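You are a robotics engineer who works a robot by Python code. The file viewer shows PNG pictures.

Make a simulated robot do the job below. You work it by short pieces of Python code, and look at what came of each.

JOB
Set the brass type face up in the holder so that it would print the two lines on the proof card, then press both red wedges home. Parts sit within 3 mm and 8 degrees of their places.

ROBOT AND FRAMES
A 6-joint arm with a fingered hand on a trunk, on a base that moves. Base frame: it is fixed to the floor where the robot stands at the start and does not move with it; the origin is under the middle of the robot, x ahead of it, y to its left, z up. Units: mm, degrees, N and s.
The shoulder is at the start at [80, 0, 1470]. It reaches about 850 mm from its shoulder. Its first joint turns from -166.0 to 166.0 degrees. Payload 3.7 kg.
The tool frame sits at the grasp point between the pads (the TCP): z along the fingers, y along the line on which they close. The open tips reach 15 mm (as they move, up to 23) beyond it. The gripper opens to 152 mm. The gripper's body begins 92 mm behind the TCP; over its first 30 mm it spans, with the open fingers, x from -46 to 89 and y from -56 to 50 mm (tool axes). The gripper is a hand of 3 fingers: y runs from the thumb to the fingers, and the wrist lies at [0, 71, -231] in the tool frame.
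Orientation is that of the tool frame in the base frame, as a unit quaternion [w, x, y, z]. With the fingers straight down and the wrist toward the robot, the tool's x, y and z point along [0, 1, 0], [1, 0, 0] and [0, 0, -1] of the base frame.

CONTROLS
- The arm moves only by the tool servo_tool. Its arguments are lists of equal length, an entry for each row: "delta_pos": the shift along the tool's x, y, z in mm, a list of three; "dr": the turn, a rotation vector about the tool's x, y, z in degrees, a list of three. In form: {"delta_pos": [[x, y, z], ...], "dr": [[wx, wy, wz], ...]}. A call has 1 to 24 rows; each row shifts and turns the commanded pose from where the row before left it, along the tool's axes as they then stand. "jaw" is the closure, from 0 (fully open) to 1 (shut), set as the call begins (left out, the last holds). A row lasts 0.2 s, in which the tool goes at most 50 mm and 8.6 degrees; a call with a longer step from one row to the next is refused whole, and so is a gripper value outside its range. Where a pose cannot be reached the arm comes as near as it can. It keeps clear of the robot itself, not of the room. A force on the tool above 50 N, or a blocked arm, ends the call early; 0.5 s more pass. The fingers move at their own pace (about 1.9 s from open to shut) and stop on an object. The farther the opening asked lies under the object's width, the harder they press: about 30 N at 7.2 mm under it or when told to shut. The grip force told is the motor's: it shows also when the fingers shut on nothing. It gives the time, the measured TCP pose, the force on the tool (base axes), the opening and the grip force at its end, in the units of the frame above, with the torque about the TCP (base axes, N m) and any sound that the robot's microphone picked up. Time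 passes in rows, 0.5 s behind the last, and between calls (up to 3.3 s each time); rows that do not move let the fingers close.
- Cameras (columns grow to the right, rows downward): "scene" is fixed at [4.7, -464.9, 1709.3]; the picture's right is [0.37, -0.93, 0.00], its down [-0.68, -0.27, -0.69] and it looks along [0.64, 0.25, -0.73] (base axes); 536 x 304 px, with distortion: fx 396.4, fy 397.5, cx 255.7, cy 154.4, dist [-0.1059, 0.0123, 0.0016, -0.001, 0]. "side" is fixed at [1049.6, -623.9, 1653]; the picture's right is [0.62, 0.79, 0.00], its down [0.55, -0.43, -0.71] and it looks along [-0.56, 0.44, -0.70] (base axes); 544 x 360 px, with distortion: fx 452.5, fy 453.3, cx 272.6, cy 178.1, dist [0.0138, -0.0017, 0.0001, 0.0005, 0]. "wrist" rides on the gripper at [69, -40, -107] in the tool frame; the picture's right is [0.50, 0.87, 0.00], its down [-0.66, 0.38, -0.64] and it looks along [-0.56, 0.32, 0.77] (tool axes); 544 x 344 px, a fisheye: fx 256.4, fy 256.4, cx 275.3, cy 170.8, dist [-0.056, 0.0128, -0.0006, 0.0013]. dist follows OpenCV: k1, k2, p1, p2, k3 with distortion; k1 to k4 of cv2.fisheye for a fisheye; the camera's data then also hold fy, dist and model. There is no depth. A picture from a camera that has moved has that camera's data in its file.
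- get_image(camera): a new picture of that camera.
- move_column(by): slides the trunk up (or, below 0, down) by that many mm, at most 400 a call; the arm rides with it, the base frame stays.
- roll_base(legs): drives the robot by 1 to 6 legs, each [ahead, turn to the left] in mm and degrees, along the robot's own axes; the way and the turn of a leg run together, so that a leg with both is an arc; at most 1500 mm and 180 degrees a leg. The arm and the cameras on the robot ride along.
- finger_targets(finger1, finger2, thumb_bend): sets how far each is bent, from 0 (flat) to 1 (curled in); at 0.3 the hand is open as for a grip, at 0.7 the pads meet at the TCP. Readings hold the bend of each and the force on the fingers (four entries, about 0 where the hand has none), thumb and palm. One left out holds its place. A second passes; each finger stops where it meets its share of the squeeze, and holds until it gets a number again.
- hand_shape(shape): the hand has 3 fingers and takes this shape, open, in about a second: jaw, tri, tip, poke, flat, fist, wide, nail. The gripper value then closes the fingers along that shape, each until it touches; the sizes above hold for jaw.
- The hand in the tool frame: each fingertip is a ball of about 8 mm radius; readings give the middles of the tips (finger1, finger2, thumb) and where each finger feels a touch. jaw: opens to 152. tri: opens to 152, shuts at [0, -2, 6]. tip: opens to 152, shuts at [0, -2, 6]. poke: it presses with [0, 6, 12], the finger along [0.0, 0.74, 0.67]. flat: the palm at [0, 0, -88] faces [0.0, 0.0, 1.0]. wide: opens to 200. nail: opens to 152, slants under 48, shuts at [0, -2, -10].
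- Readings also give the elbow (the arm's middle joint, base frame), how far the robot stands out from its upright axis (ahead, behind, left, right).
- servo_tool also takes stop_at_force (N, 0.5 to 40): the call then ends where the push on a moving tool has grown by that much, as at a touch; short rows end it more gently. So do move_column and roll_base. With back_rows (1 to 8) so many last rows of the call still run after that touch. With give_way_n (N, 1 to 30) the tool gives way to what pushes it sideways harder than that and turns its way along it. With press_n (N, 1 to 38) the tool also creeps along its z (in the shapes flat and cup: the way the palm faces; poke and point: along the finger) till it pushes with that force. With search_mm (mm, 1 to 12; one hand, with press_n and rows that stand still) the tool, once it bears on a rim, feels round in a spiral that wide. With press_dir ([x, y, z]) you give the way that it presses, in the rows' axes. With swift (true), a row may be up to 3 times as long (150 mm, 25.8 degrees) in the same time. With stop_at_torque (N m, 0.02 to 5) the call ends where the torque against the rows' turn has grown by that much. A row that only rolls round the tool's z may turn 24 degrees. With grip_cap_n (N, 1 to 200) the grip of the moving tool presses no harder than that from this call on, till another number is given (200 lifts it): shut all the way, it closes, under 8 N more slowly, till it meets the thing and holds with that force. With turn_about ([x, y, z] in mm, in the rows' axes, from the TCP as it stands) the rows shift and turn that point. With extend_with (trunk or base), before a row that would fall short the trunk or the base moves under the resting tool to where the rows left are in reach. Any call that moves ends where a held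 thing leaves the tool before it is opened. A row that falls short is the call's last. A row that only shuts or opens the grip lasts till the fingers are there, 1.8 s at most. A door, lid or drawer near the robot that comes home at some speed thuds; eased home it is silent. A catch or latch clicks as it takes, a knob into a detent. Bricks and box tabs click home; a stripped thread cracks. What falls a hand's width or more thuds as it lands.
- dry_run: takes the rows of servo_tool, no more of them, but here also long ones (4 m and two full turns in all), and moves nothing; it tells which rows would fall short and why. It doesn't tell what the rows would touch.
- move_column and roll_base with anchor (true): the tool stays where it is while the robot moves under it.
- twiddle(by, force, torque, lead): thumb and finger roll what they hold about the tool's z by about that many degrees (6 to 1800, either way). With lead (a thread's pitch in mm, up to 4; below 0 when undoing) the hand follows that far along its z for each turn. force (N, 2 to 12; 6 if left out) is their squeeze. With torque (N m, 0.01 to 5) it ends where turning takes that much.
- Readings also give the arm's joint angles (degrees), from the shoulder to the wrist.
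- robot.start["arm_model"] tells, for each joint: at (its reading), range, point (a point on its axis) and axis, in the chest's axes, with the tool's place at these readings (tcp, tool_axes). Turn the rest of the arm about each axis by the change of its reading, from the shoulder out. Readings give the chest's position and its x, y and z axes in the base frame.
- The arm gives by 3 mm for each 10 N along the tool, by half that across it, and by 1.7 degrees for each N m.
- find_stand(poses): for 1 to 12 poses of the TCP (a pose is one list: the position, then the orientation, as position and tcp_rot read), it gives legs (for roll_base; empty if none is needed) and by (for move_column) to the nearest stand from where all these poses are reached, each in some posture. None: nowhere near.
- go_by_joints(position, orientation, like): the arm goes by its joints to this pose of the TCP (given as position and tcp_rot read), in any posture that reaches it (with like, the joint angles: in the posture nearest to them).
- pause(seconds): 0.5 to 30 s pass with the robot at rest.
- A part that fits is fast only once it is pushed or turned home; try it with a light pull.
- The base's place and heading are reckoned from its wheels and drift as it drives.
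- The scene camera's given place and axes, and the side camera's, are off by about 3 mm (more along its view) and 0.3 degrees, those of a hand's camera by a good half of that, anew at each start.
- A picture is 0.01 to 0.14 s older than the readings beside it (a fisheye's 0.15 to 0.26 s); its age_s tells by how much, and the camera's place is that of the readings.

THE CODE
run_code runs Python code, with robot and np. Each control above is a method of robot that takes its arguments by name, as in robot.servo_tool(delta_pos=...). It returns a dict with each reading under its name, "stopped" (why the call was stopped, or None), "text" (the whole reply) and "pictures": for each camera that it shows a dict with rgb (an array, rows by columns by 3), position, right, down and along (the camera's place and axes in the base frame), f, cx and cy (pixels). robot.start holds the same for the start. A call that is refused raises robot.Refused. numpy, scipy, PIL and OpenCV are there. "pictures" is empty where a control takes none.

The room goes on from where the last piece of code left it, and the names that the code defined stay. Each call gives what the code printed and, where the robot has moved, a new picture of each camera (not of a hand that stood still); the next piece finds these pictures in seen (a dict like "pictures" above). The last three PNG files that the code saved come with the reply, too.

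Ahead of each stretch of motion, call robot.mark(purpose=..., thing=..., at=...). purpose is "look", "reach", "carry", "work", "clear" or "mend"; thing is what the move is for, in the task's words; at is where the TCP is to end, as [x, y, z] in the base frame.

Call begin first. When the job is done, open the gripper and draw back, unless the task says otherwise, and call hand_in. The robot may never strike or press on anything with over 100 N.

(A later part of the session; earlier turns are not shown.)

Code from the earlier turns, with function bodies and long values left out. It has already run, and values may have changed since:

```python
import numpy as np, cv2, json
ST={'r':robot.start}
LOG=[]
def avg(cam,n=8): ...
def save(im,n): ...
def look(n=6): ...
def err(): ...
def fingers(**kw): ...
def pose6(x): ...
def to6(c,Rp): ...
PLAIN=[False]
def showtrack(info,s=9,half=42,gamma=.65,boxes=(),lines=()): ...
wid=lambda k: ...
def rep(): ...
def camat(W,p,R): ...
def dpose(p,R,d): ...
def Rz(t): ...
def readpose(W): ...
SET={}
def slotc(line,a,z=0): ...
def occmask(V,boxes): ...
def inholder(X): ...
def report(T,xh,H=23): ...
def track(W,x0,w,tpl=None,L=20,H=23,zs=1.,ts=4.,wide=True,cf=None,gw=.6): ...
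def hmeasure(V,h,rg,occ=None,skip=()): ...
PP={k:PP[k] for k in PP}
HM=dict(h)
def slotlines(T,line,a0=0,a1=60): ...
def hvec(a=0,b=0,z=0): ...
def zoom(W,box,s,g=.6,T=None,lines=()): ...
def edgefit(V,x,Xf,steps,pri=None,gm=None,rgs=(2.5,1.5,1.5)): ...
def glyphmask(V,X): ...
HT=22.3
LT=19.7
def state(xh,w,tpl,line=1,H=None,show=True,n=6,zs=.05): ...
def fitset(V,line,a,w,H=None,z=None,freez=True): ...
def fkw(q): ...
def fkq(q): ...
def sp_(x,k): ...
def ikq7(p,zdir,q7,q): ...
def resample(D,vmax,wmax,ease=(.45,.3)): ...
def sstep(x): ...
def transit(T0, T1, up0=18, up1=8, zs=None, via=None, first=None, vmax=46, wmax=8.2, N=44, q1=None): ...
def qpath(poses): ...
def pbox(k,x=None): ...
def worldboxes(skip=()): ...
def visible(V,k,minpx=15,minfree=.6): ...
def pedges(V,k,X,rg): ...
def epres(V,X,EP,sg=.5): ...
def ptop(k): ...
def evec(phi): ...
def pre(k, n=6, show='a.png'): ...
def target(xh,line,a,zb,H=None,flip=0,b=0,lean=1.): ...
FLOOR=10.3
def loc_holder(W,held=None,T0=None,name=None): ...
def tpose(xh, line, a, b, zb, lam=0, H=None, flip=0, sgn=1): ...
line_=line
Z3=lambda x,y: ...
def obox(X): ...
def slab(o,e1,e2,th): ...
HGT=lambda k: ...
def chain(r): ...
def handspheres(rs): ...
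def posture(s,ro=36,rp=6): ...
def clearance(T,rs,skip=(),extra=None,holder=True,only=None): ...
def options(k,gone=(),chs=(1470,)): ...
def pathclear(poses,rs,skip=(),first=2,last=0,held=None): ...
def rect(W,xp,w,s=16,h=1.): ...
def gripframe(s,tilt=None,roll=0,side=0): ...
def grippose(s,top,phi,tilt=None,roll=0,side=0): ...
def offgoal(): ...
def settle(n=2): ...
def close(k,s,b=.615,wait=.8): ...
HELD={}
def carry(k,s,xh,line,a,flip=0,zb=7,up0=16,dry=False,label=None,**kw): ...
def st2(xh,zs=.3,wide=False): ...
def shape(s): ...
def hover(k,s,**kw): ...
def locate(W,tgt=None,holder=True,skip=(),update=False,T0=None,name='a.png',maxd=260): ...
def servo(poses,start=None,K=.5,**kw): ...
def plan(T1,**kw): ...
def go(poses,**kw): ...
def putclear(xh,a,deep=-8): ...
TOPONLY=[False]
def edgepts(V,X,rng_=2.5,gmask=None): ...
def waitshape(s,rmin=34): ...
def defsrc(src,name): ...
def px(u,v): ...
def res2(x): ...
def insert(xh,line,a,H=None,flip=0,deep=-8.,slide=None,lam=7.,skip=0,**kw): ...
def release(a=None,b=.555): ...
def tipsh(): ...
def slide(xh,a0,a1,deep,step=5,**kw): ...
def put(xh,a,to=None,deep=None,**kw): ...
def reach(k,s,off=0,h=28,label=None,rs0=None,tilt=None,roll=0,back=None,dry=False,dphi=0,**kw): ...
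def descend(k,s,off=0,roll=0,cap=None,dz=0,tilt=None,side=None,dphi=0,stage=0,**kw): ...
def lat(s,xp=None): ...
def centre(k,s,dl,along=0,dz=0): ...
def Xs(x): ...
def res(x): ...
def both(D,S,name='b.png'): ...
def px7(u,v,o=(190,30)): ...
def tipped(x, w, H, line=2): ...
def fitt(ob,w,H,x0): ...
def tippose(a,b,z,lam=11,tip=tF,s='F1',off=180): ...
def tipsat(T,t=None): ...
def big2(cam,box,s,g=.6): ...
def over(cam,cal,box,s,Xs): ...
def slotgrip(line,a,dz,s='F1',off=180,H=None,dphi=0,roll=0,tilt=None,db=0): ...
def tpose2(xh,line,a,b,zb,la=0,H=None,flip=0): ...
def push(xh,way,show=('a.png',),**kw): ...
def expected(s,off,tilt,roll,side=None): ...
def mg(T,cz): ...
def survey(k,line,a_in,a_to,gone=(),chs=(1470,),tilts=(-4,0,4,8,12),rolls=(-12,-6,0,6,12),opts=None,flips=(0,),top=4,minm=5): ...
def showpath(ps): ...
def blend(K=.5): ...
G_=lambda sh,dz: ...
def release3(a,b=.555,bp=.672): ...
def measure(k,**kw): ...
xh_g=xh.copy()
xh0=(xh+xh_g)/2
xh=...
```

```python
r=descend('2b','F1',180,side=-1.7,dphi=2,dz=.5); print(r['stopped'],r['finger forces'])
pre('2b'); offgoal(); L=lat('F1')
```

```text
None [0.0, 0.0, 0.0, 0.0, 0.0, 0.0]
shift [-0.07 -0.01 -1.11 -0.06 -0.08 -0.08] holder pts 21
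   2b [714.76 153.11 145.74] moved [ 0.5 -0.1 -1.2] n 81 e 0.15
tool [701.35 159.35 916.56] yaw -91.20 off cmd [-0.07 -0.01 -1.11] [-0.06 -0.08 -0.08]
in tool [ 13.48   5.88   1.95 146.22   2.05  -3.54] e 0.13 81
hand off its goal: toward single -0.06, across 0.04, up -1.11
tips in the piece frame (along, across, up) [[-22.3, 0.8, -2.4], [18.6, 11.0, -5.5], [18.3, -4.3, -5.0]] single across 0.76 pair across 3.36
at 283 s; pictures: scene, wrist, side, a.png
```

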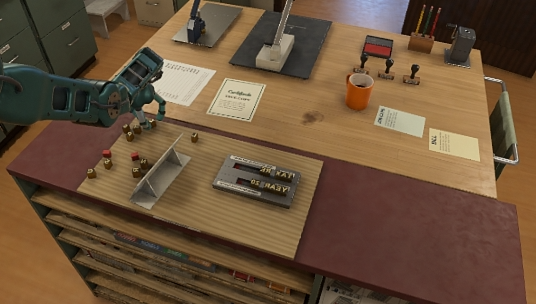

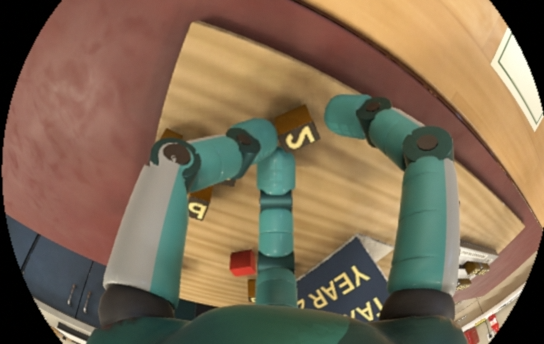

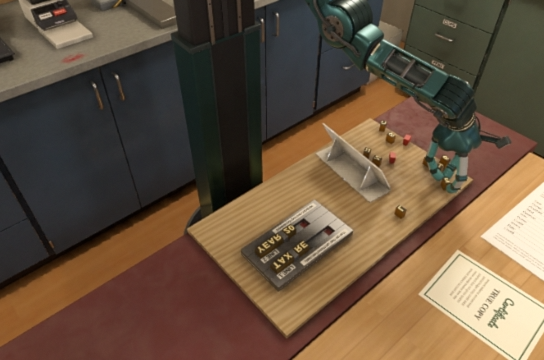

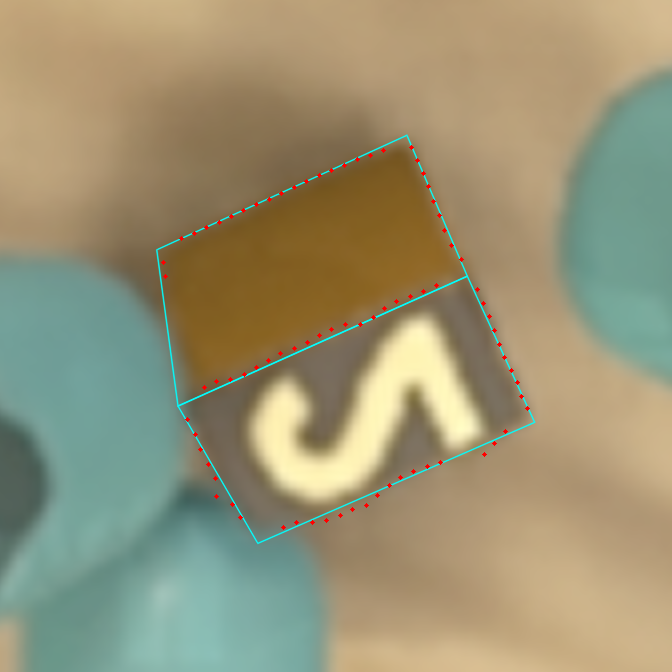

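```python
def centre(k,s,dl,along=0,dz=0,yaw=0):
    c,Rp=pose6(ST['xp']); p,R=ST['T']; d=R@(Rp@[along,dl,dz]); cw=p+R@c; Q=Rz(yaw); pg=cw+Q@(p-cw)+d; Rg=Q@R
    r=servo(line_(p,R,pg,Rg,[.6,1,1,1]),start=(p,R)); ST['goal']=(pg,Rg); pre(k); offgoal(); return lat(s)
L=centre('2b','F1',-.7,along=.4,dz=.6,yaw=-3)
if abs(L[1:,1].mean()-1.5)<1.2:
    xh=close('2b','F1',.63,wait=.5); L=lat('F1',xh)
    _=carry('2b','F1',xh,2,115,flip=0,dry=True,zs=975,via=[[740,80,985],[735,-70,985]],zb=8)
    putclear(xh,115); putclear(xh,101.5)
```

```text
shift [-0.37 -0.55 -0.24 -0.01 -0.03  0.03] holder pts 32
   2b [714.77 152.73 145.16] moved [ 0.5 -0.5 -1.8] n 83 e 0.16
tool [701.4  160.29 916.93] yaw -94.17 off cmd [-0.37 -0.55 -0.24] [-0.01 -0.03  0.03]
in tool [ 13.79   6.52   2.37 147.64   2.06  -3.58] e 0.14 81
hand off its goal: toward single -0.03, across 0.66, up -0.24
tips in the piece frame (along, across, up) [[-21.6, 0.9, -2.0], [19.5, 10.2, -5.2], [18.8, -5.1, -4.7]] single across 0.94 pair across 2.52
forces [4.3, 4.1, 0.0, 0.0, 2.4, 0.0] tips [[25.4, 13.8, 7.9], [-7.1, 3.9, 7.5], [0.1, -8.9, 6.8]] touch [[19.1, 10.7, 7.4], [-1.8, 4.6, 7.2], [2.3, -3.4, 7.1]]
in hand [ 12.59   5.45   2.5  147.97   1.56  -4.37] g 0.04 e 0.07 49
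tips in the piece frame (along, across, up) [[-15.7, 0.2, -4.2], [17.1, 9.0, -6.5], [17.8, -5.6, -5.6]] single across 0.20 pair across 1.70
rows 23 q min [ -12.   18.    0.   27.  -42. -109. -143.] max [ 19.  54.   0.  85.  37. -70.  96.] ik err 0.0 max tilt 12 end [  19.   18.    0.   82.  -25.  -70. -143.]
path clearance [((12.2, '0', 'T0'), 23)]
held piece clearance 39
not moved
clear at 115 shut [(5.5, '0', 'T0'), (8.8, 'Eb', 'T1')] open [(5.5, '0', 'T0'), (8.8, 'Eb', 'T1')]
clear at 101.5 shut [(-1.8, '0', 'T0'), (4.5, '2a', 'T0')] open [(-1.8, '0', 'T0'), (4.5, '2a', 'T0')]
at 286 s; pictures: scene, wrist, side, a.png
```

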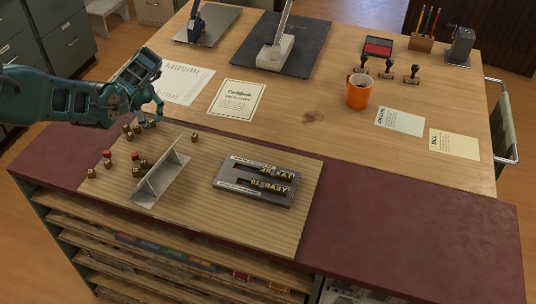

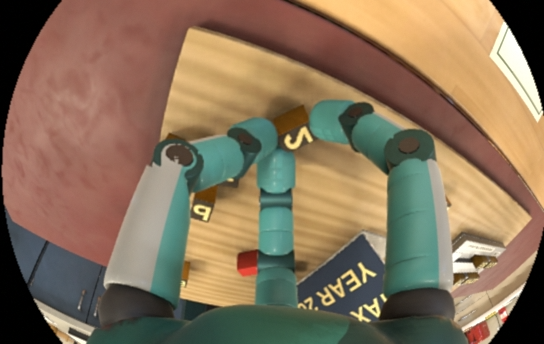

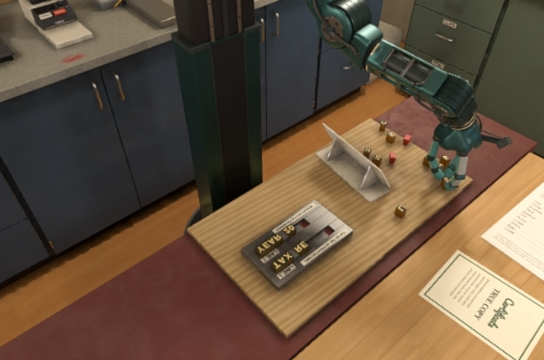

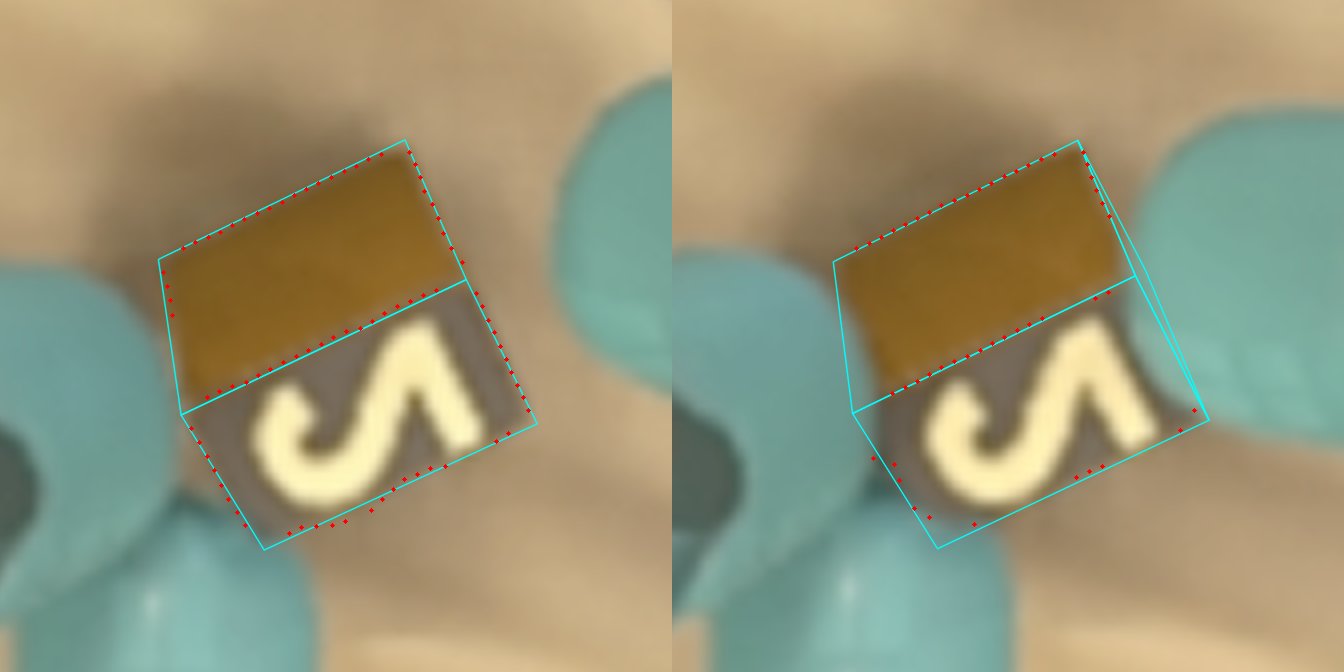

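```python
xh_g=xh.copy()
xh=carry('2b','F1',xh,2,113,flip=0,zs=975,via=[[740,80,985],[735,-70,985]],zb=8)
putclear(xh,113); tipsh(); L=lat('F1',xh)
```

```text
rows 23 q min [ -12.   19.    0.   27.  -42. -109. -143.] max [ 19.  54.   0.  84.  37. -70.  96.] ik err 0.0 max tilt 12 end [  19.   19.    0.   82.  -25.  -70. -143.]
path clearance [((10.9, '0', 'T0'), 23)]
held piece clearance 39
forces [4.0, 3.9, 0.1, 0.0, 2.0, 0.0] tips [[25.4, 13.8, 7.9], [-7.1, 3.9, 7.5], [0.1, -8.9, 6.8]] None
loc 210 med px 0.22 shift [ 1.56  0.82 -0.62 -0.05  0.18 -0.06]
tool [ 620.28 -198.53  942.62] yaw 124.73 off cmd [ 1.87 -1.08  1.32] [-0.25  0.3  -0.01]
in hand [ 12.39   5.88   3.32 148.55  -0.14  -3.23] e 0.13 far foot [112.6  -36.63   8.61] near foot [112.42 -56.32   8.5 ]
top a,b,z [112.28 -46.6   30.86] bottom [112.51 -46.48   8.56] heading 0.5 lean a -0.6 b -0.3
clear at 113 shut [(4.1, '0', 'T0'), (9.6, 'Eb', 'T0')] open [(4.1, '0', 'T0'), (9.6, 'Eb', 'T0')]
tips [[112.0, -62.0, 26.9], [120.8, -29.2, 25.8], [106.2, -28.5, 26.8]]
tips in the piece frame (along, across, up) [[-15.4, -0.2, -3.9], [17.4, 8.3, -5.3], [18.0, -6.3, -4.1]] single across -0.16 pair across 1.01
at 291 s; pictures: scene, wrist, side, a.png
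```

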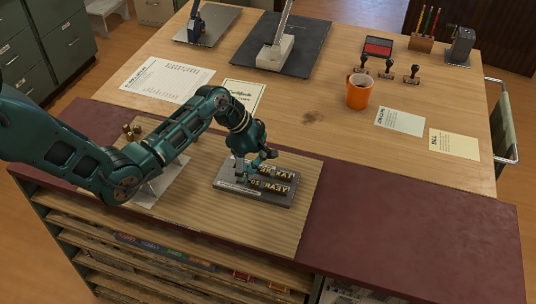

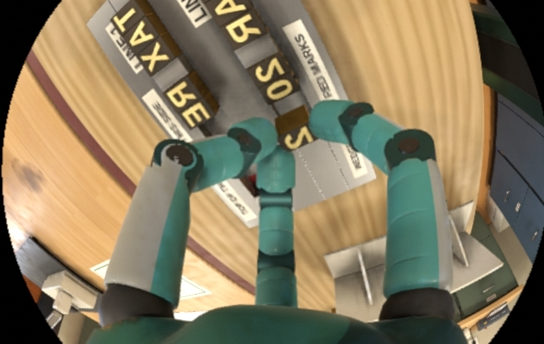

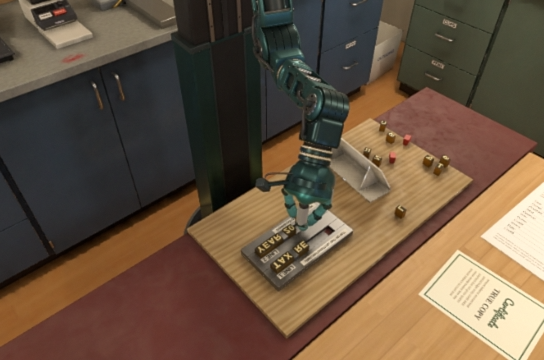

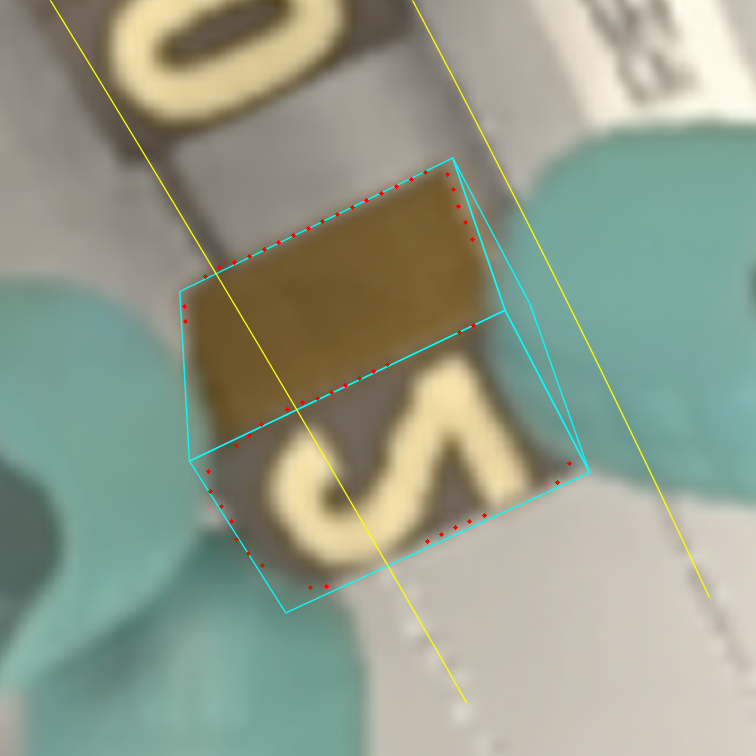

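```python
xh0=xh.copy(); xh=put(xh0,113,deep=-7.)
if np.linalg.norm(xh[:3]-xh0[:3])<2:
    xh=push(xh0,[(109.5,0,-6.8,2.5),(106,0,-6.6,5),(103,0,-6.6,5),(101.1,0,-6.7,4)])
```

```text
deep -7.0
F [-2.9, 0.2, -0.5] [4.7, 2.0, 0.0, 0.0, 2.0, 0.1] None
loc 247 med px 0.21 shift [ 0.24  0.73  0.39 -0.16  0.21 -0.03]
tool [ 618.63 -197.79  927.8 ] yaw 124.00 off cmd [-0.12  0.19  0.83] [-0.25  0.26 -0.19]
in hand [ 11.14   6.65   3.69 151.47   4.12  -0.54] e 0.24 far foot [112.96 -37.92  -6.56] near foot [111.99 -57.59  -6.35]
top a,b,z [114.52 -47.62  15.75] bottom [112.47 -47.76  -6.46] heading 2.8 lean a 5.3 b 0.4
tips [[113.3, -62.8, 13.2], [123.3, -29.6, 12.2], [107.5, -30.5, 12.6]]
pushed F [-1.9, 1.6, -0.5] [4.1, 2.7, 0.0, 0.0, 0.0, 0.0] None
loc 259 med px 0.21 shift [ 0.47  0.56  0.62 -0.2   0.28 -0.06]
tool [ 619.56 -207.15  926.68] yaw 124.12 off cmd [ 0.12  0.97 -0.42] [ 0.01  0.16 -0.14]
in hand [ 10.48   8.31   3.25 151.74 -11.05  -8.18] e 0.10 far foot [110.26 -38.18  -7.38] near foot [109.31 -57.85  -6.98]
top a,b,z [106.72 -47.41  14.9 ] bottom [109.79 -48.01  -7.18] heading 2.8 lean a -7.9 b 1.6
tips [[104.2, -63.0, 11.2], [111.6, -29.1, 10.0], [96.7, -29.7, 11.7]]
at 295 s; pictures: scene, wrist, side, a.png, b.png
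```

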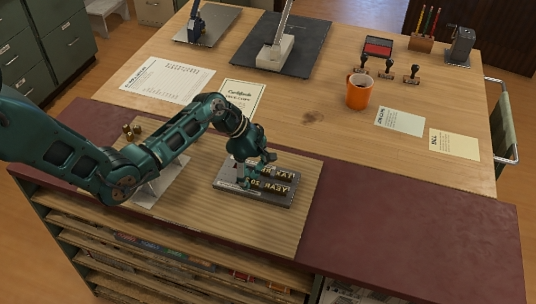

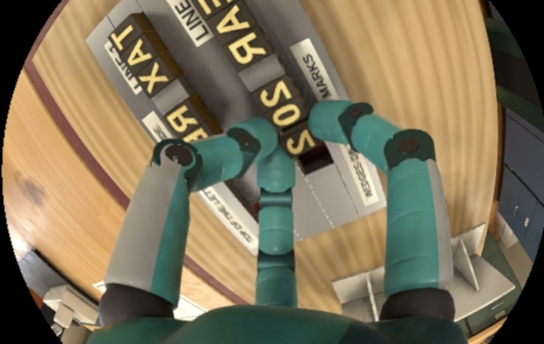

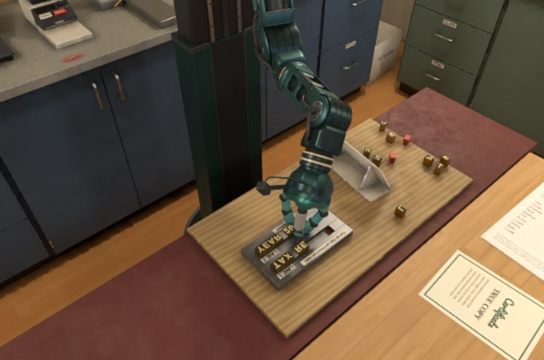

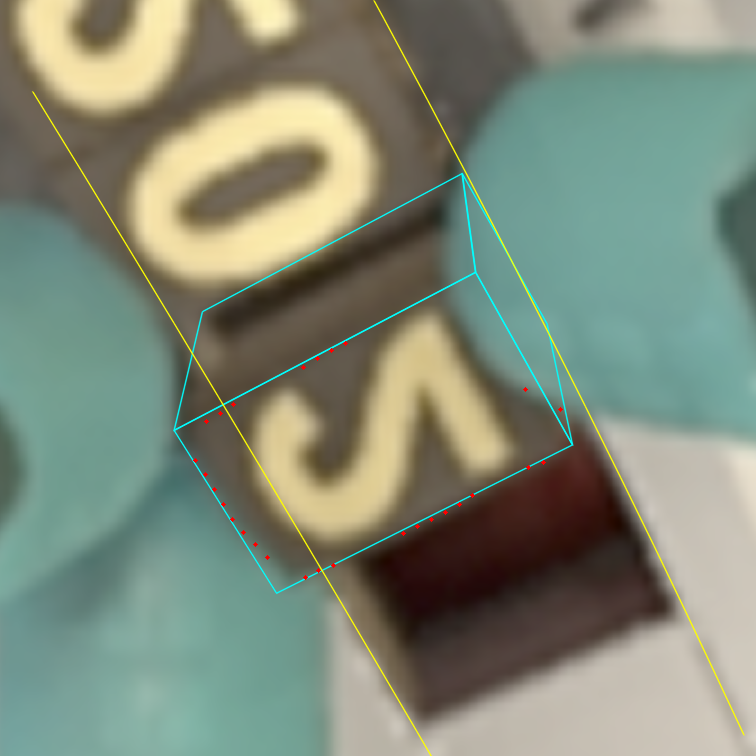

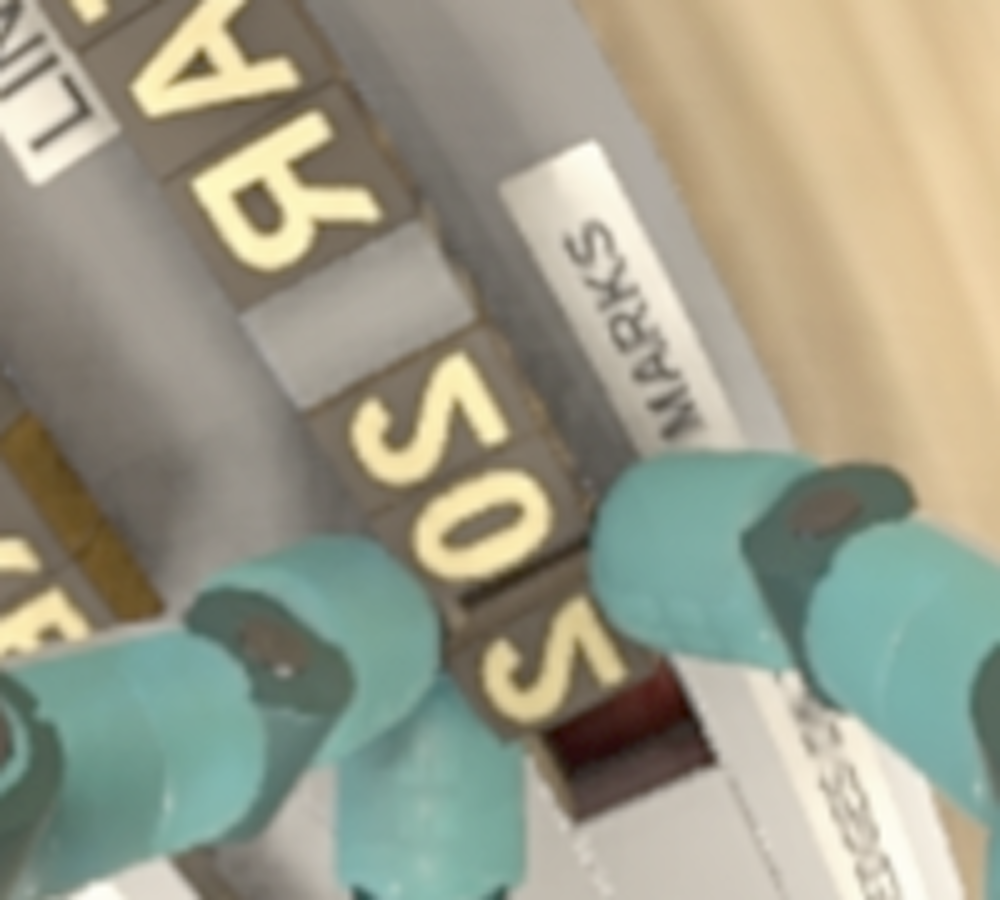

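```python
x1=xh.copy(); p,R=ST['T']; d=hvec(0,-1.1,0)+[0,0,.4]
T1=tpose2(x1,2,101.8,-.7,-6.4,2,HT,0); print(tipsat(T1))
ps=[(p+d,R)]*2+line_(p+d,R,*T1,[.25,.5,.75,1,1,1]); qpath(ps)
r=servo(ps,start=(p,R),stop_at_force=5); print(r['force'],r['finger forces'],r['stopped'])
TOPONLY[0]=True; xh=st2(x1,zs=.3); TOPONLY[0]=False; tipsh(); save(big2(ST['W'],[190,10,390,190],5),'b.png')
```

```text
[[100.1, -64.2, 12.2], [105.8, -30.0, 10.8], [91.4, -31.4, 14.9]]
rows 8 q min [  13.   16.    0.   77.  -46.  -66. -139.] max [  18.   19.    0.   78.  -32.  -64. -128.] ik err 0.0 max tilt 16 end [  13.   16.    0.   77.  -46.  -64. -128.]
[-1.5, 3.1, 0.7] [4.4, 2.7, 0.0, 0.1, 0.0, 0.0] None
loc 259 med px 0.23 shift [ 0.48 -0.19  0.87 -0.2   0.37 -0.09]
tool [ 619.94 -210.93  928.37] yaw 122.31 off cmd [1.55 0.51 0.13] [ 0.13 -0.05  0.33]
in hand [ 10.14   7.93   3.32 151.9  -17.13  -9.73] e 0.12 far foot [104.45 -37.3   -6.51] near foot [104.36 -57.    -6.02]
top a,b,z [102.77 -46.59  15.97] bottom [104.4  -47.15  -6.27] heading 0.2 lean a -4.2 b 1.4
tips [[100.3, -62.4, 11.8], [107.9, -30.0, 10.5], [91.9, -29.7, 15.0]]
at 297 s; pictures: scene, wrist, side, a.png, b.png
```

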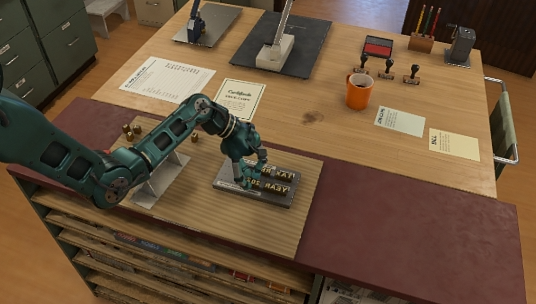

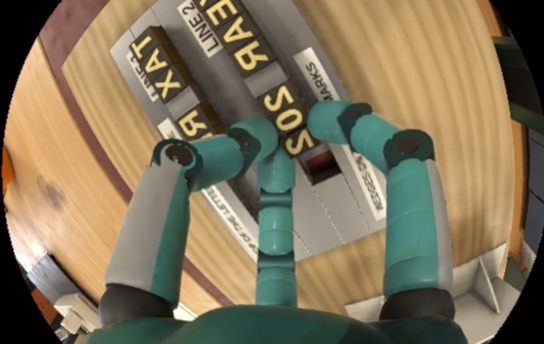

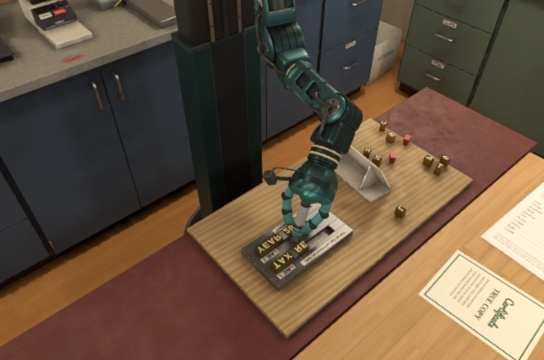

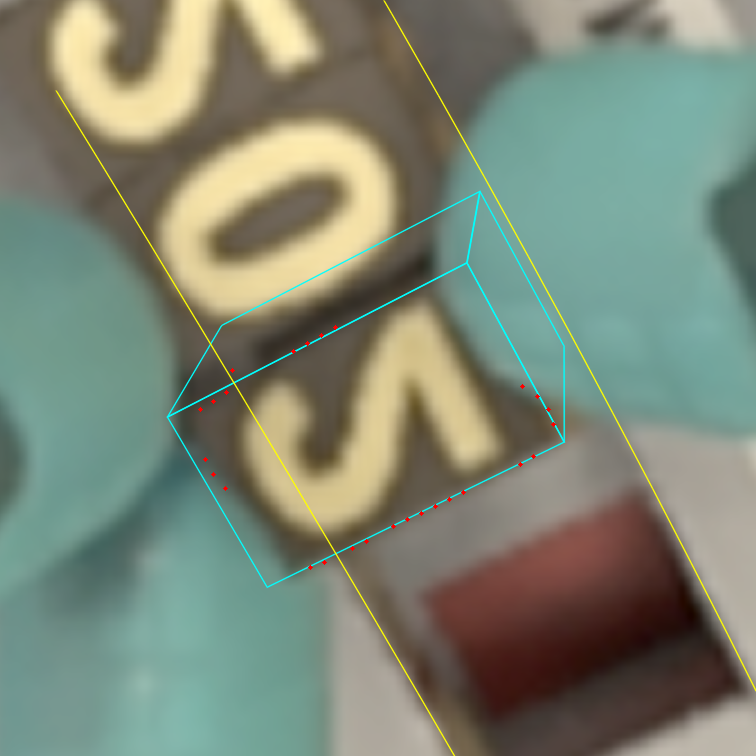

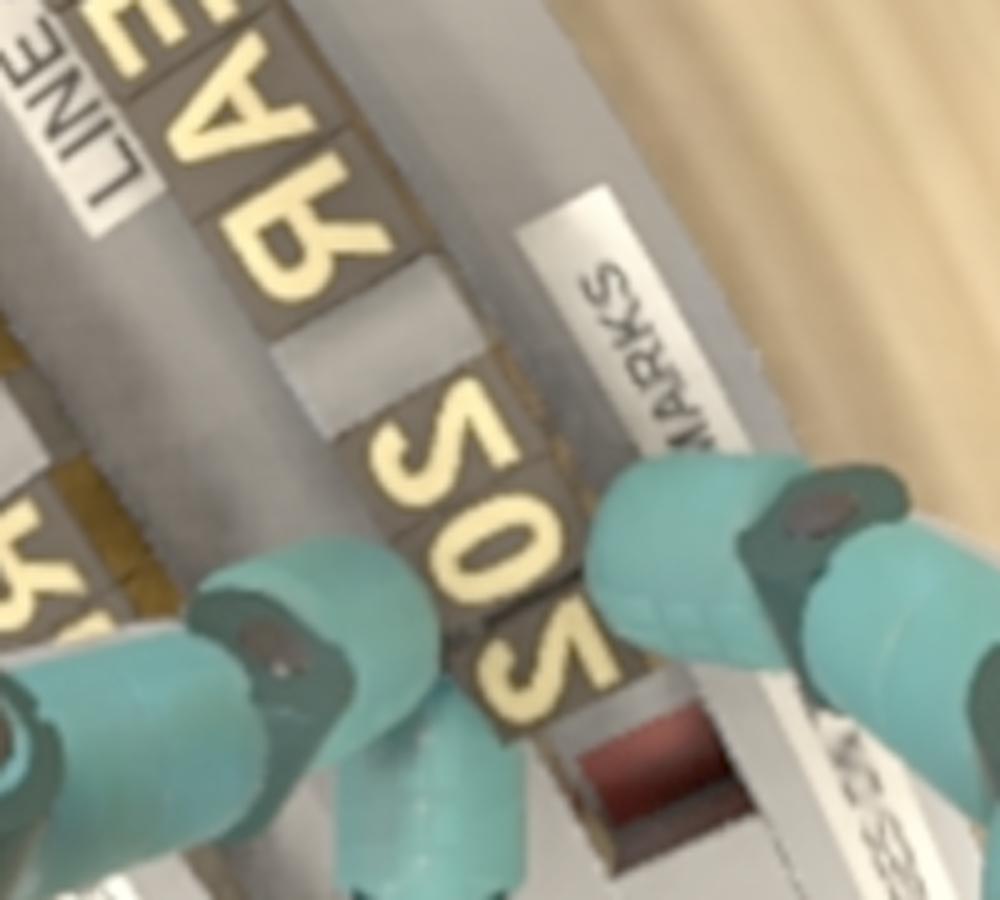

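```python
release3(104.,b=.555,bp=.675)
PP['6']=[667.5,214.7,-5.9]
options('6'); options('Tb')
for s,off in (('T',0),('F1',180),('F2',180)):
  out=[]
  for roll in (-12,-8,-4,0,4,8,12):
    for tilt in (-4,0,4,8):
      for dz in (0,1):
        T=grippose(s,ptop('6')+[0,0,dz],PP['6'][2]+off,tilt,roll,2.1 if s=='T' else -1.4); cl=clearance(T,posture(s,36,7),('6',))[:2]; m=min(mg(T,1470),mg((T[0]+[0,0,35],T[1]),1470))
        if m[0]>5: out.append((cl[0][0],roll,tilt,dz,cl,m))
  for o in sorted(out,key=lambda o:-o[0])[:5]: print(s,o)
```

```text
released [0.0, 0.1, 0.0, 0.1, 0.0, 0.1] [[31.8, 18.1, 7.3], [-11.5, 7.3, 5.8], [-0.2, -13.6, 6.5]] [0.0, 0.4, -0.8]
   6 T 0 margin,q7 [(33, -134)] [(1.1, 'P', 'F10'), (14.0, 'Tb', 'T0')]
   6 F1 180 margin,q7 [(-99, -64)] [(1.3, 'Tb', 'T0'), (16.9, 'P', 'F10')]
   6 F2 0 margin,q7 [(-99, -19)] [(1.1, 'P', 'T0'), (14.0, 'Tb', 'F20')]
   6 F2 180 margin,q7 [(28, 136)] [(1.3, 'Tb', 'F10'), (16.9, 'P', 'F20')]
   6 F1 0 margin,q7 [(22, 78)] [(1.1, 'P', 'F20'), (14.0, 'Tb', 'F10')]
   6 T 180 margin,q7 [(-99, 20)] [(1.3, 'Tb', 'F20'), (16.9, 'P', 'T0')]
   Tb T 0 margin,q7 [(8, 75)] [(-5.2, '6', 'T0'), (12.3, 'P', 'T0')]
   Tb F1 180 margin,q7 [(17, 152)] [(-2.4, '6', 'T0'), (-0.5, 'P', 'F20')]
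   Tb F2 0 margin,q7 [(34, -133)] [(-5.2, '6', 'F20'), (12.3, 'P', 'F20')]
   Tb F2 180 margin,q7 [(-99, 31)] [(-2.4, '6', 'F10'), (-0.5, 'P', 'T0')]
   Tb F1 0 margin,q7 [(-99, -21)] [(-5.2, '6', 'F10'), (12.3, 'P', 'F10')]
   Tb T 180 margin,q7 [(-99, -59)] [(-2.4, '6', 'F20'), (-0.5, 'P', 'F10')]
T (7.7, 12, -4, 1, [(7.7, 'P', 'F10'), (14.3, 'Tb', 'T0')], (25, -133))
T (7.2, 12, -4, 0, [(7.2, 'P', 'F10'), (14.3, 'Tb', 'T0')], (24, -133))
T (6.8, 8, -4, 1, [(6.8, 'P', 'F10'), (14.7, 'Tb', 'T0')], (31, -140))
T (6.7, 12, 0, 1, [(6.7, 'P', 'F10'), (14.7, 'Tb', 'T0')], (30, -132))
T (6.4, 8, -4, 0, [(6.4, 'P', 'F10'), (14.7, 'Tb', 'T0')], (31, -140))
F1 (2.4, 4, -4, 1, [(2.4, 'Tb', 'T0'), (18.2, 'P', 'F10')], (11, -72))
F1 (1.9, 4, -4, 0, [(1.9, 'Tb', 'T0'), (18.2, 'P', 'F10')], (10, -72))
F1 (1.8, 8, -4, 1, [(1.8, 'Tb', 'T0'), (18.2, 'P', 'F10')], (20, -75))
F1 (1.6, 8, 0, 1, [(1.6, 'Tb', 'T0'), (18.1, 'P', 'F10')], (11, -76))
F1 (1.4, 8, -4, 0, [(1.4, 'Tb', 'T0'), (18.1, 'P', 'F10')], (19, -75))
F2 (4.7, -12, -4, 1, [(4.7, 'Tb', 'F10'), (16.8, 'P', 'F20')], (25, 146))
F2 (4.3, -12, -4, 0, [(4.3, 'Tb', 'F10'), (16.8, 'P', 'F20')], (25, 146))
F2 (4.2, -8, -4, 1, [(4.2, 'Tb', 'F10'), (17.2, 'P', 'F20')], (27, 144))
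F2 (4.0, -12, 0, 1, [(4.0, 'Tb', 'F10'), (17.1, 'P', 'F20')], (25, 146))
F2 (3.8, -8, -4, 0, [(3.8, 'Tb', 'F10'), (17.2, 'P', 'F20')], (27, 144))
at 298 s; pictures: scene, wrist, side
```

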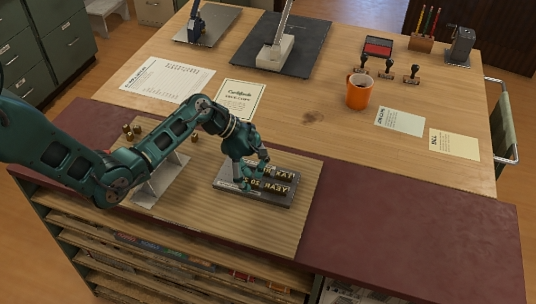

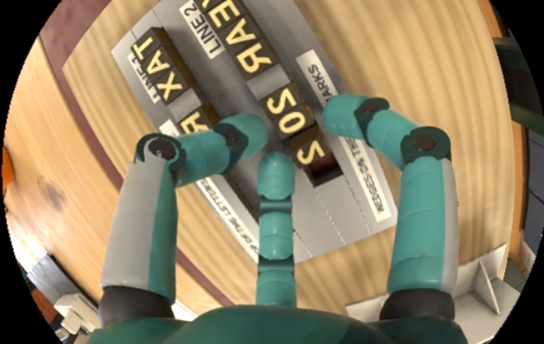

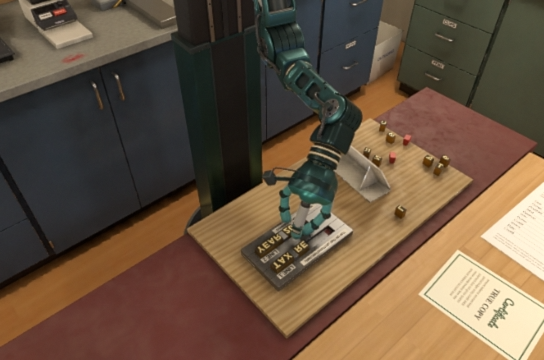

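```python
Tk=ST['T']; W=look(10); T=loc_holder(W); ST['T']=T; V=camat(W,*T); tipsh()
PLAIN[0]=False; TOPONLY[0]=True
for a0 in (104,107,110): print(fitset(V,2,a0,12,freez=False)[0])
for k in ('0','2a','Rc'): print(k,fitset(V,2,SET[k][1],wid(k),freez=False)[0])
TOPONLY[0]=False
save(big2(W,[240,70,370,200],8),'a.png'); S=avg('scene',12); D=avg('side',12); both(D,S,'c.png')
```

```text
loc 294 med px 0.22 shift [ 1.29  0.65 -0.26 -0.24  0.35 -0.13]
tips [[98.8, -70.2, 13.2], [109.9, -27.0, 10.2], [86.8, -26.8, 15.9]]
[104.1    0.01  12.     0.2 ]
[108.04   0.02  12.     0.  ]
[109.58   0.04  12.     0.68]
0 [90.57 -0.05 12.    0.02]
2a [77.77  0.06 12.    0.16]
Rc [52.87  0.02 11.99 -0.38]
at 298 s; pictures: a.png, c.png
```

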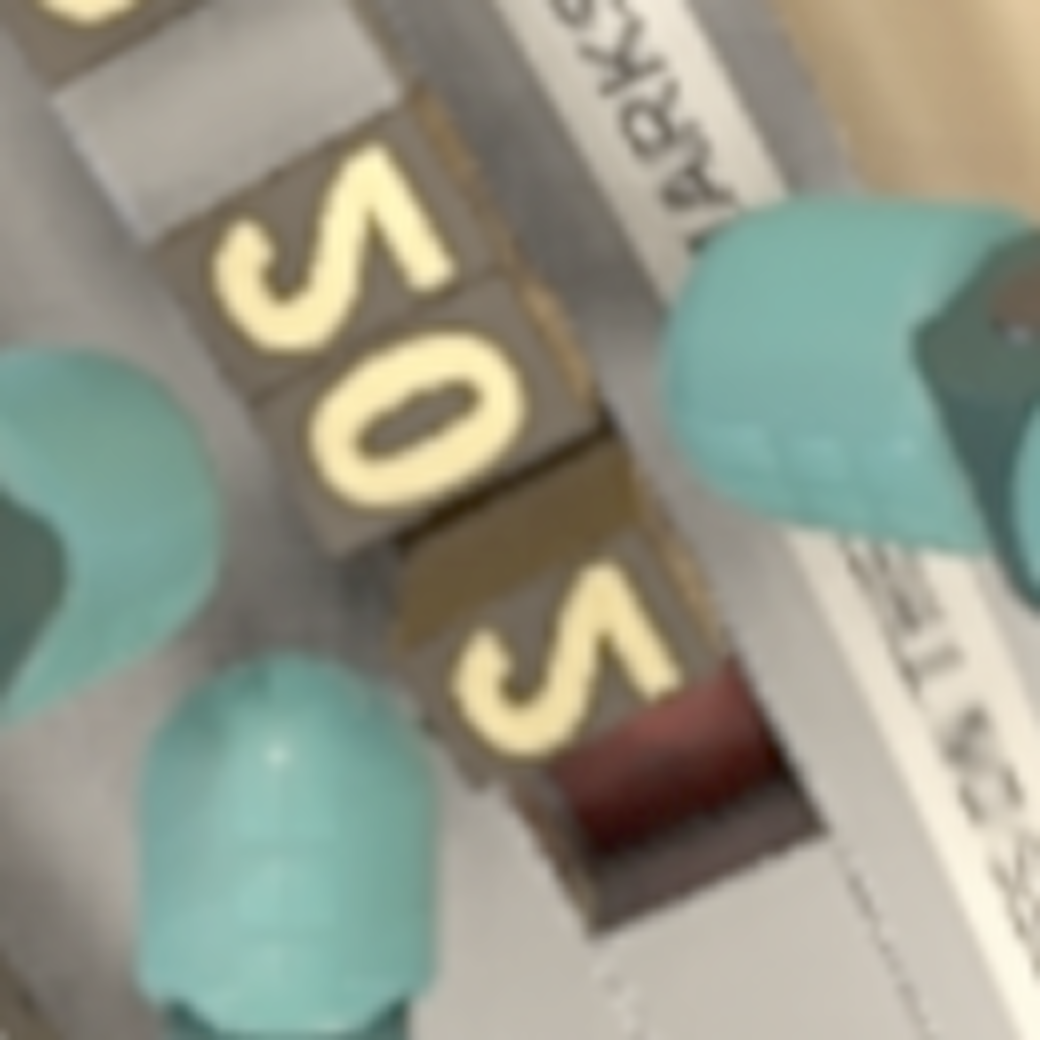

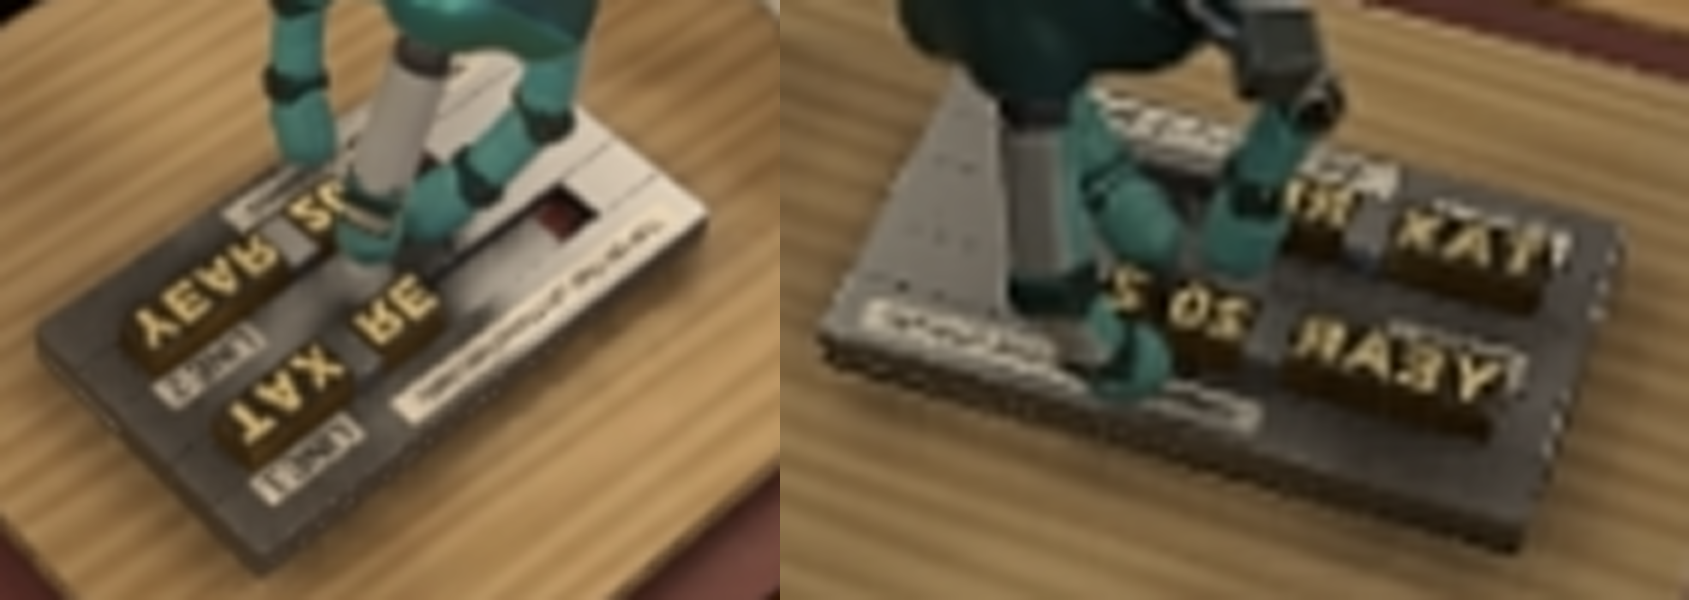

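```python
a0=109.6; SET['2b']=(2,a0)
Tg=slotgrip(2,a0+.8,2.9,tilt=3,dphi=3,db=-.3); p,R=ST['T']; print(tipsat(Tg))
ps=line_(p+[0,0,1],R,Tg[0]+[0,0,1.2],Tg[1],[.15,.45,.75,1])+[Tg]*3
robot.mark(purpose='mend',thing='brass type 2',at=Tg[0].round(1).tolist())
r=servo(ps,stop_at_force=4); print(r['stopped'],r['force'],r['finger forces'])
W=look(8); T=loc_holder(W); ST['T']=T; err(); tipsh()
xp=to6(T[1].T@(slotc(2,a0,HT-FLOOR)-T[0]),T[1].T@Rz(HM['t'])); print(xp)
TOPONLY[0]=True; xp,inf=track(W,xp,12,HELD['tpl'],zs=.3,H=HT,L=LT,ts=1); TOPONLY[0]=False; print(xp); ST['xp']=xp
print('piece at',inholder(T[0]+(T[1]@xp[:3])[None]),'closed tips would be',tipsat(T,[[25.4,14,8],[-7.3,4,6.5],[0,-8.5,6.3]])); save(showtrack(inf),'a.png')
```

```text
[[109.0, -71.0, 11.3], [123.5, -28.8, 10.5], [99.8, -26.9, 9.8]]
None [-0.1, 0.1, 1.2] [0.0, 0.0, 0.1, 0.0, 0.1, 0.1]
loc 262 med px 0.19 shift [ 0.73 -0.07 -0.29  0.1   0.19  0.03]
tool [ 619.96 -200.44  925.51] yaw 125.78 off cmd [ 0.84  0.93 -0.2 ] [ 0.12 -0.01  0.07]
tips [[109.8, -70.1, 11.1], [124.4, -27.9, 10.4], [100.7, -26.0, 9.6]]
[ 13.4    5.84   5.23 146.93   1.59  -2.52]
[ 13.26   6.25   4.95 149.75   2.42  -2.86]
piece at [[110.02 -48.02  12.28]] closed tips would be [[109.9, -62.6, 10.0], [119.4, -29.7, 9.8], [104.9, -29.0, 9.9]]
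at 300 s; pictures: scene, wrist, side, a.png
```

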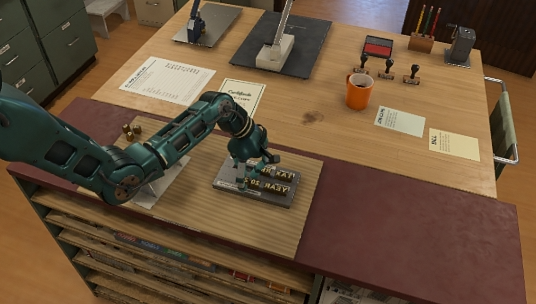

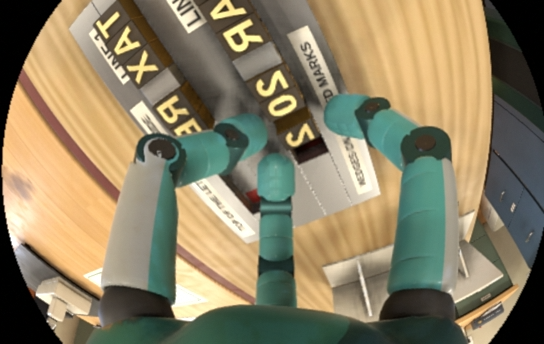

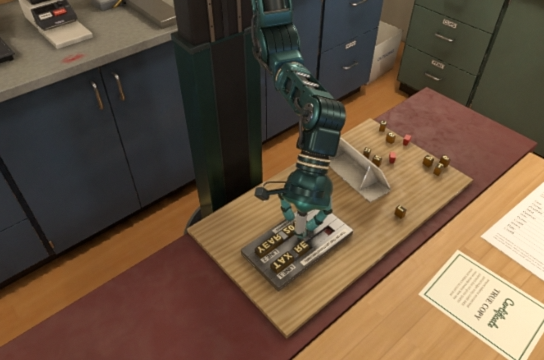

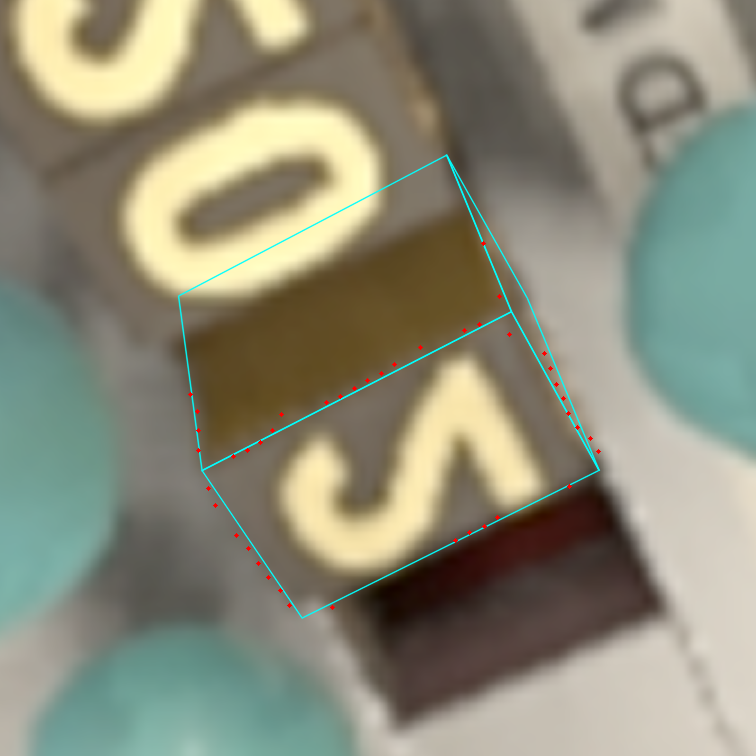

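```python
r=fingers(finger1=.63,finger2=.7,thumb_bend=.7); r=robot.pause(seconds=.6); ST['r']=r; ST['s']='F1'; print(r['finger forces'],r['mean force'],r['touch'])
x0=xp.copy(); x0[:2]+=[-.6,-.4]
TOPONLY[0]=True; xh=st2(x0,zs=.3); TOPONLY[0]=False; tipsh(); L=lat('F1',xh)
def sideload(xh):
    # where the held foot would stand with no wall pressing on it
    k=HELD['k']; c,Rp=pose6(xh); p,R=ST['T']; b=inholder((p+R@(c-Rp[:,2]*HGT(k)))[None])[0]; F=np.array(ST['r'].get('mean force') or ST['r']['force'])@hvec(0,1,0)
    bb=b[1]+(HELD['line']-1)*HM['pitch']; print('foot',b.round(1),'side force %.1f'%F); return bb+np.clip(F*.45,-1.6,1.6),F
bb,F=sideload(xh); print(bb)
```

```text
[5.6, 2.4, 0.1, 0.1, 2.9, 0.0] [-2.0, 0.59, 0.25] [[18.9, 10.6, 7.8], [-2.2, 2.7, 6.0], [2.9, -3.8, 5.7]]
loc 255 med px 0.20 shift [ 0.44 -0.55  0.6  -0.13  0.25 -0.04]
tool [ 618.95 -200.51  926.02] yaw 125.66 off cmd [-0.18  0.86  0.31] [-0.1   0.12 -0.05]
in hand [ 12.09   5.22   4.82 147.94   1.97  -3.32] e 0.15 far foot [109.91 -37.37  -9.29] near foot [109.6  -57.07  -9.54]
top a,b,z [109.79 -47.5   12.88] bottom [109.76 -47.22  -9.42] heading 0.9 lean a 0.1 b -0.7
tips [[111.0, -62.6, 10.5], [119.5, -29.9, 10.2], [105.4, -29.8, 12.2]]
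tips in the piece frame (along, across, up) [[-15.1, 1.5, -2.2], [17.8, 9.4, -2.9], [17.6, -4.7, -1.0]] single across 1.45 pair across 2.39
foot [109.8 -47.2  -9.4] side force -2.0
-0.16936198872613806
at 301 s; pictures: scene, wrist, side, a.png
```

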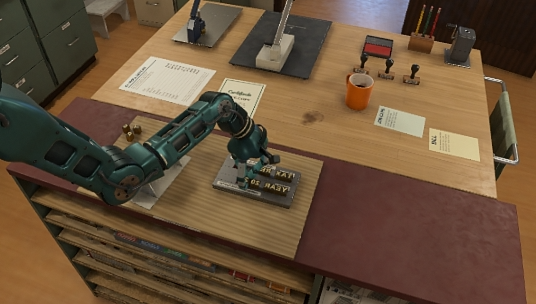

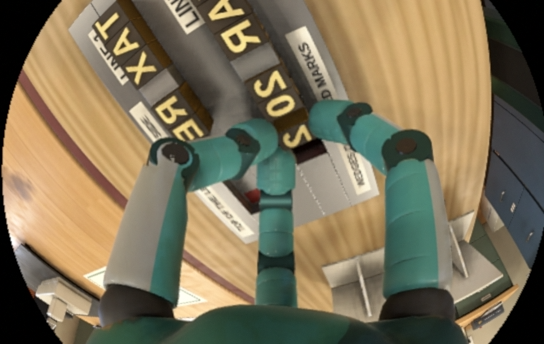

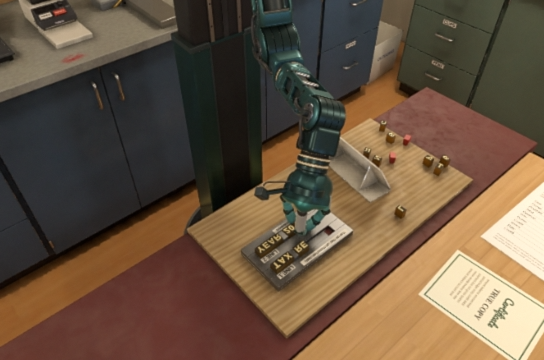

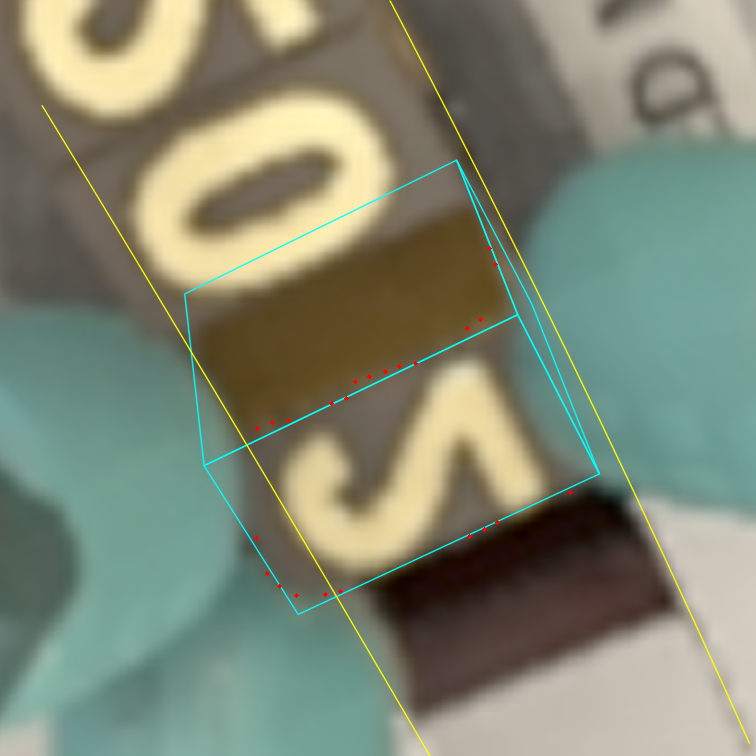

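```python
xh0=xh.copy()
xh=push(xh0,[(109.8,-.4,-8.9,0),(109,-.45,-8.5,2.5),(106.5,-.45,-8.3,5),(103.8,-.45,-8.3,5),(101.5,-.45,-8.3,4)])
bb,F=sideload(xh)
```

```text
pushed F [1.2, 0.5, -0.7] [4.7, 3.6, 0.0, 0.0, 3.6, 0.0] None
loc 266 med px 0.21 shift [ 2.13  0.59  0.83 -0.17  0.25 -0.04]
tool [ 618.8  -207.91  926.96] yaw 124.90 off cmd [ 0.33 -0.69  0.19] [-0.16  0.04  0.16]
in hand [ 11.88   4.98   4.71 148.24   1.24  -6.03] e 0.12 far foot [101.49 -37.21  -7.71] near foot [101.32 -56.9   -8.34]
top a,b,z [102.22 -47.78  14.25] bottom [101.4  -47.05  -8.02] heading 0.5 lean a 2.1 b -1.9
tips [[103.6, -63.2, 11.9], [111.5, -30.4, 10.6], [97.6, -30.4, 13.5]]
foot [101.4 -47.1  -8. ] side force 0.3
at 303 s; pictures: scene, wrist, side, a.png, b.png
```

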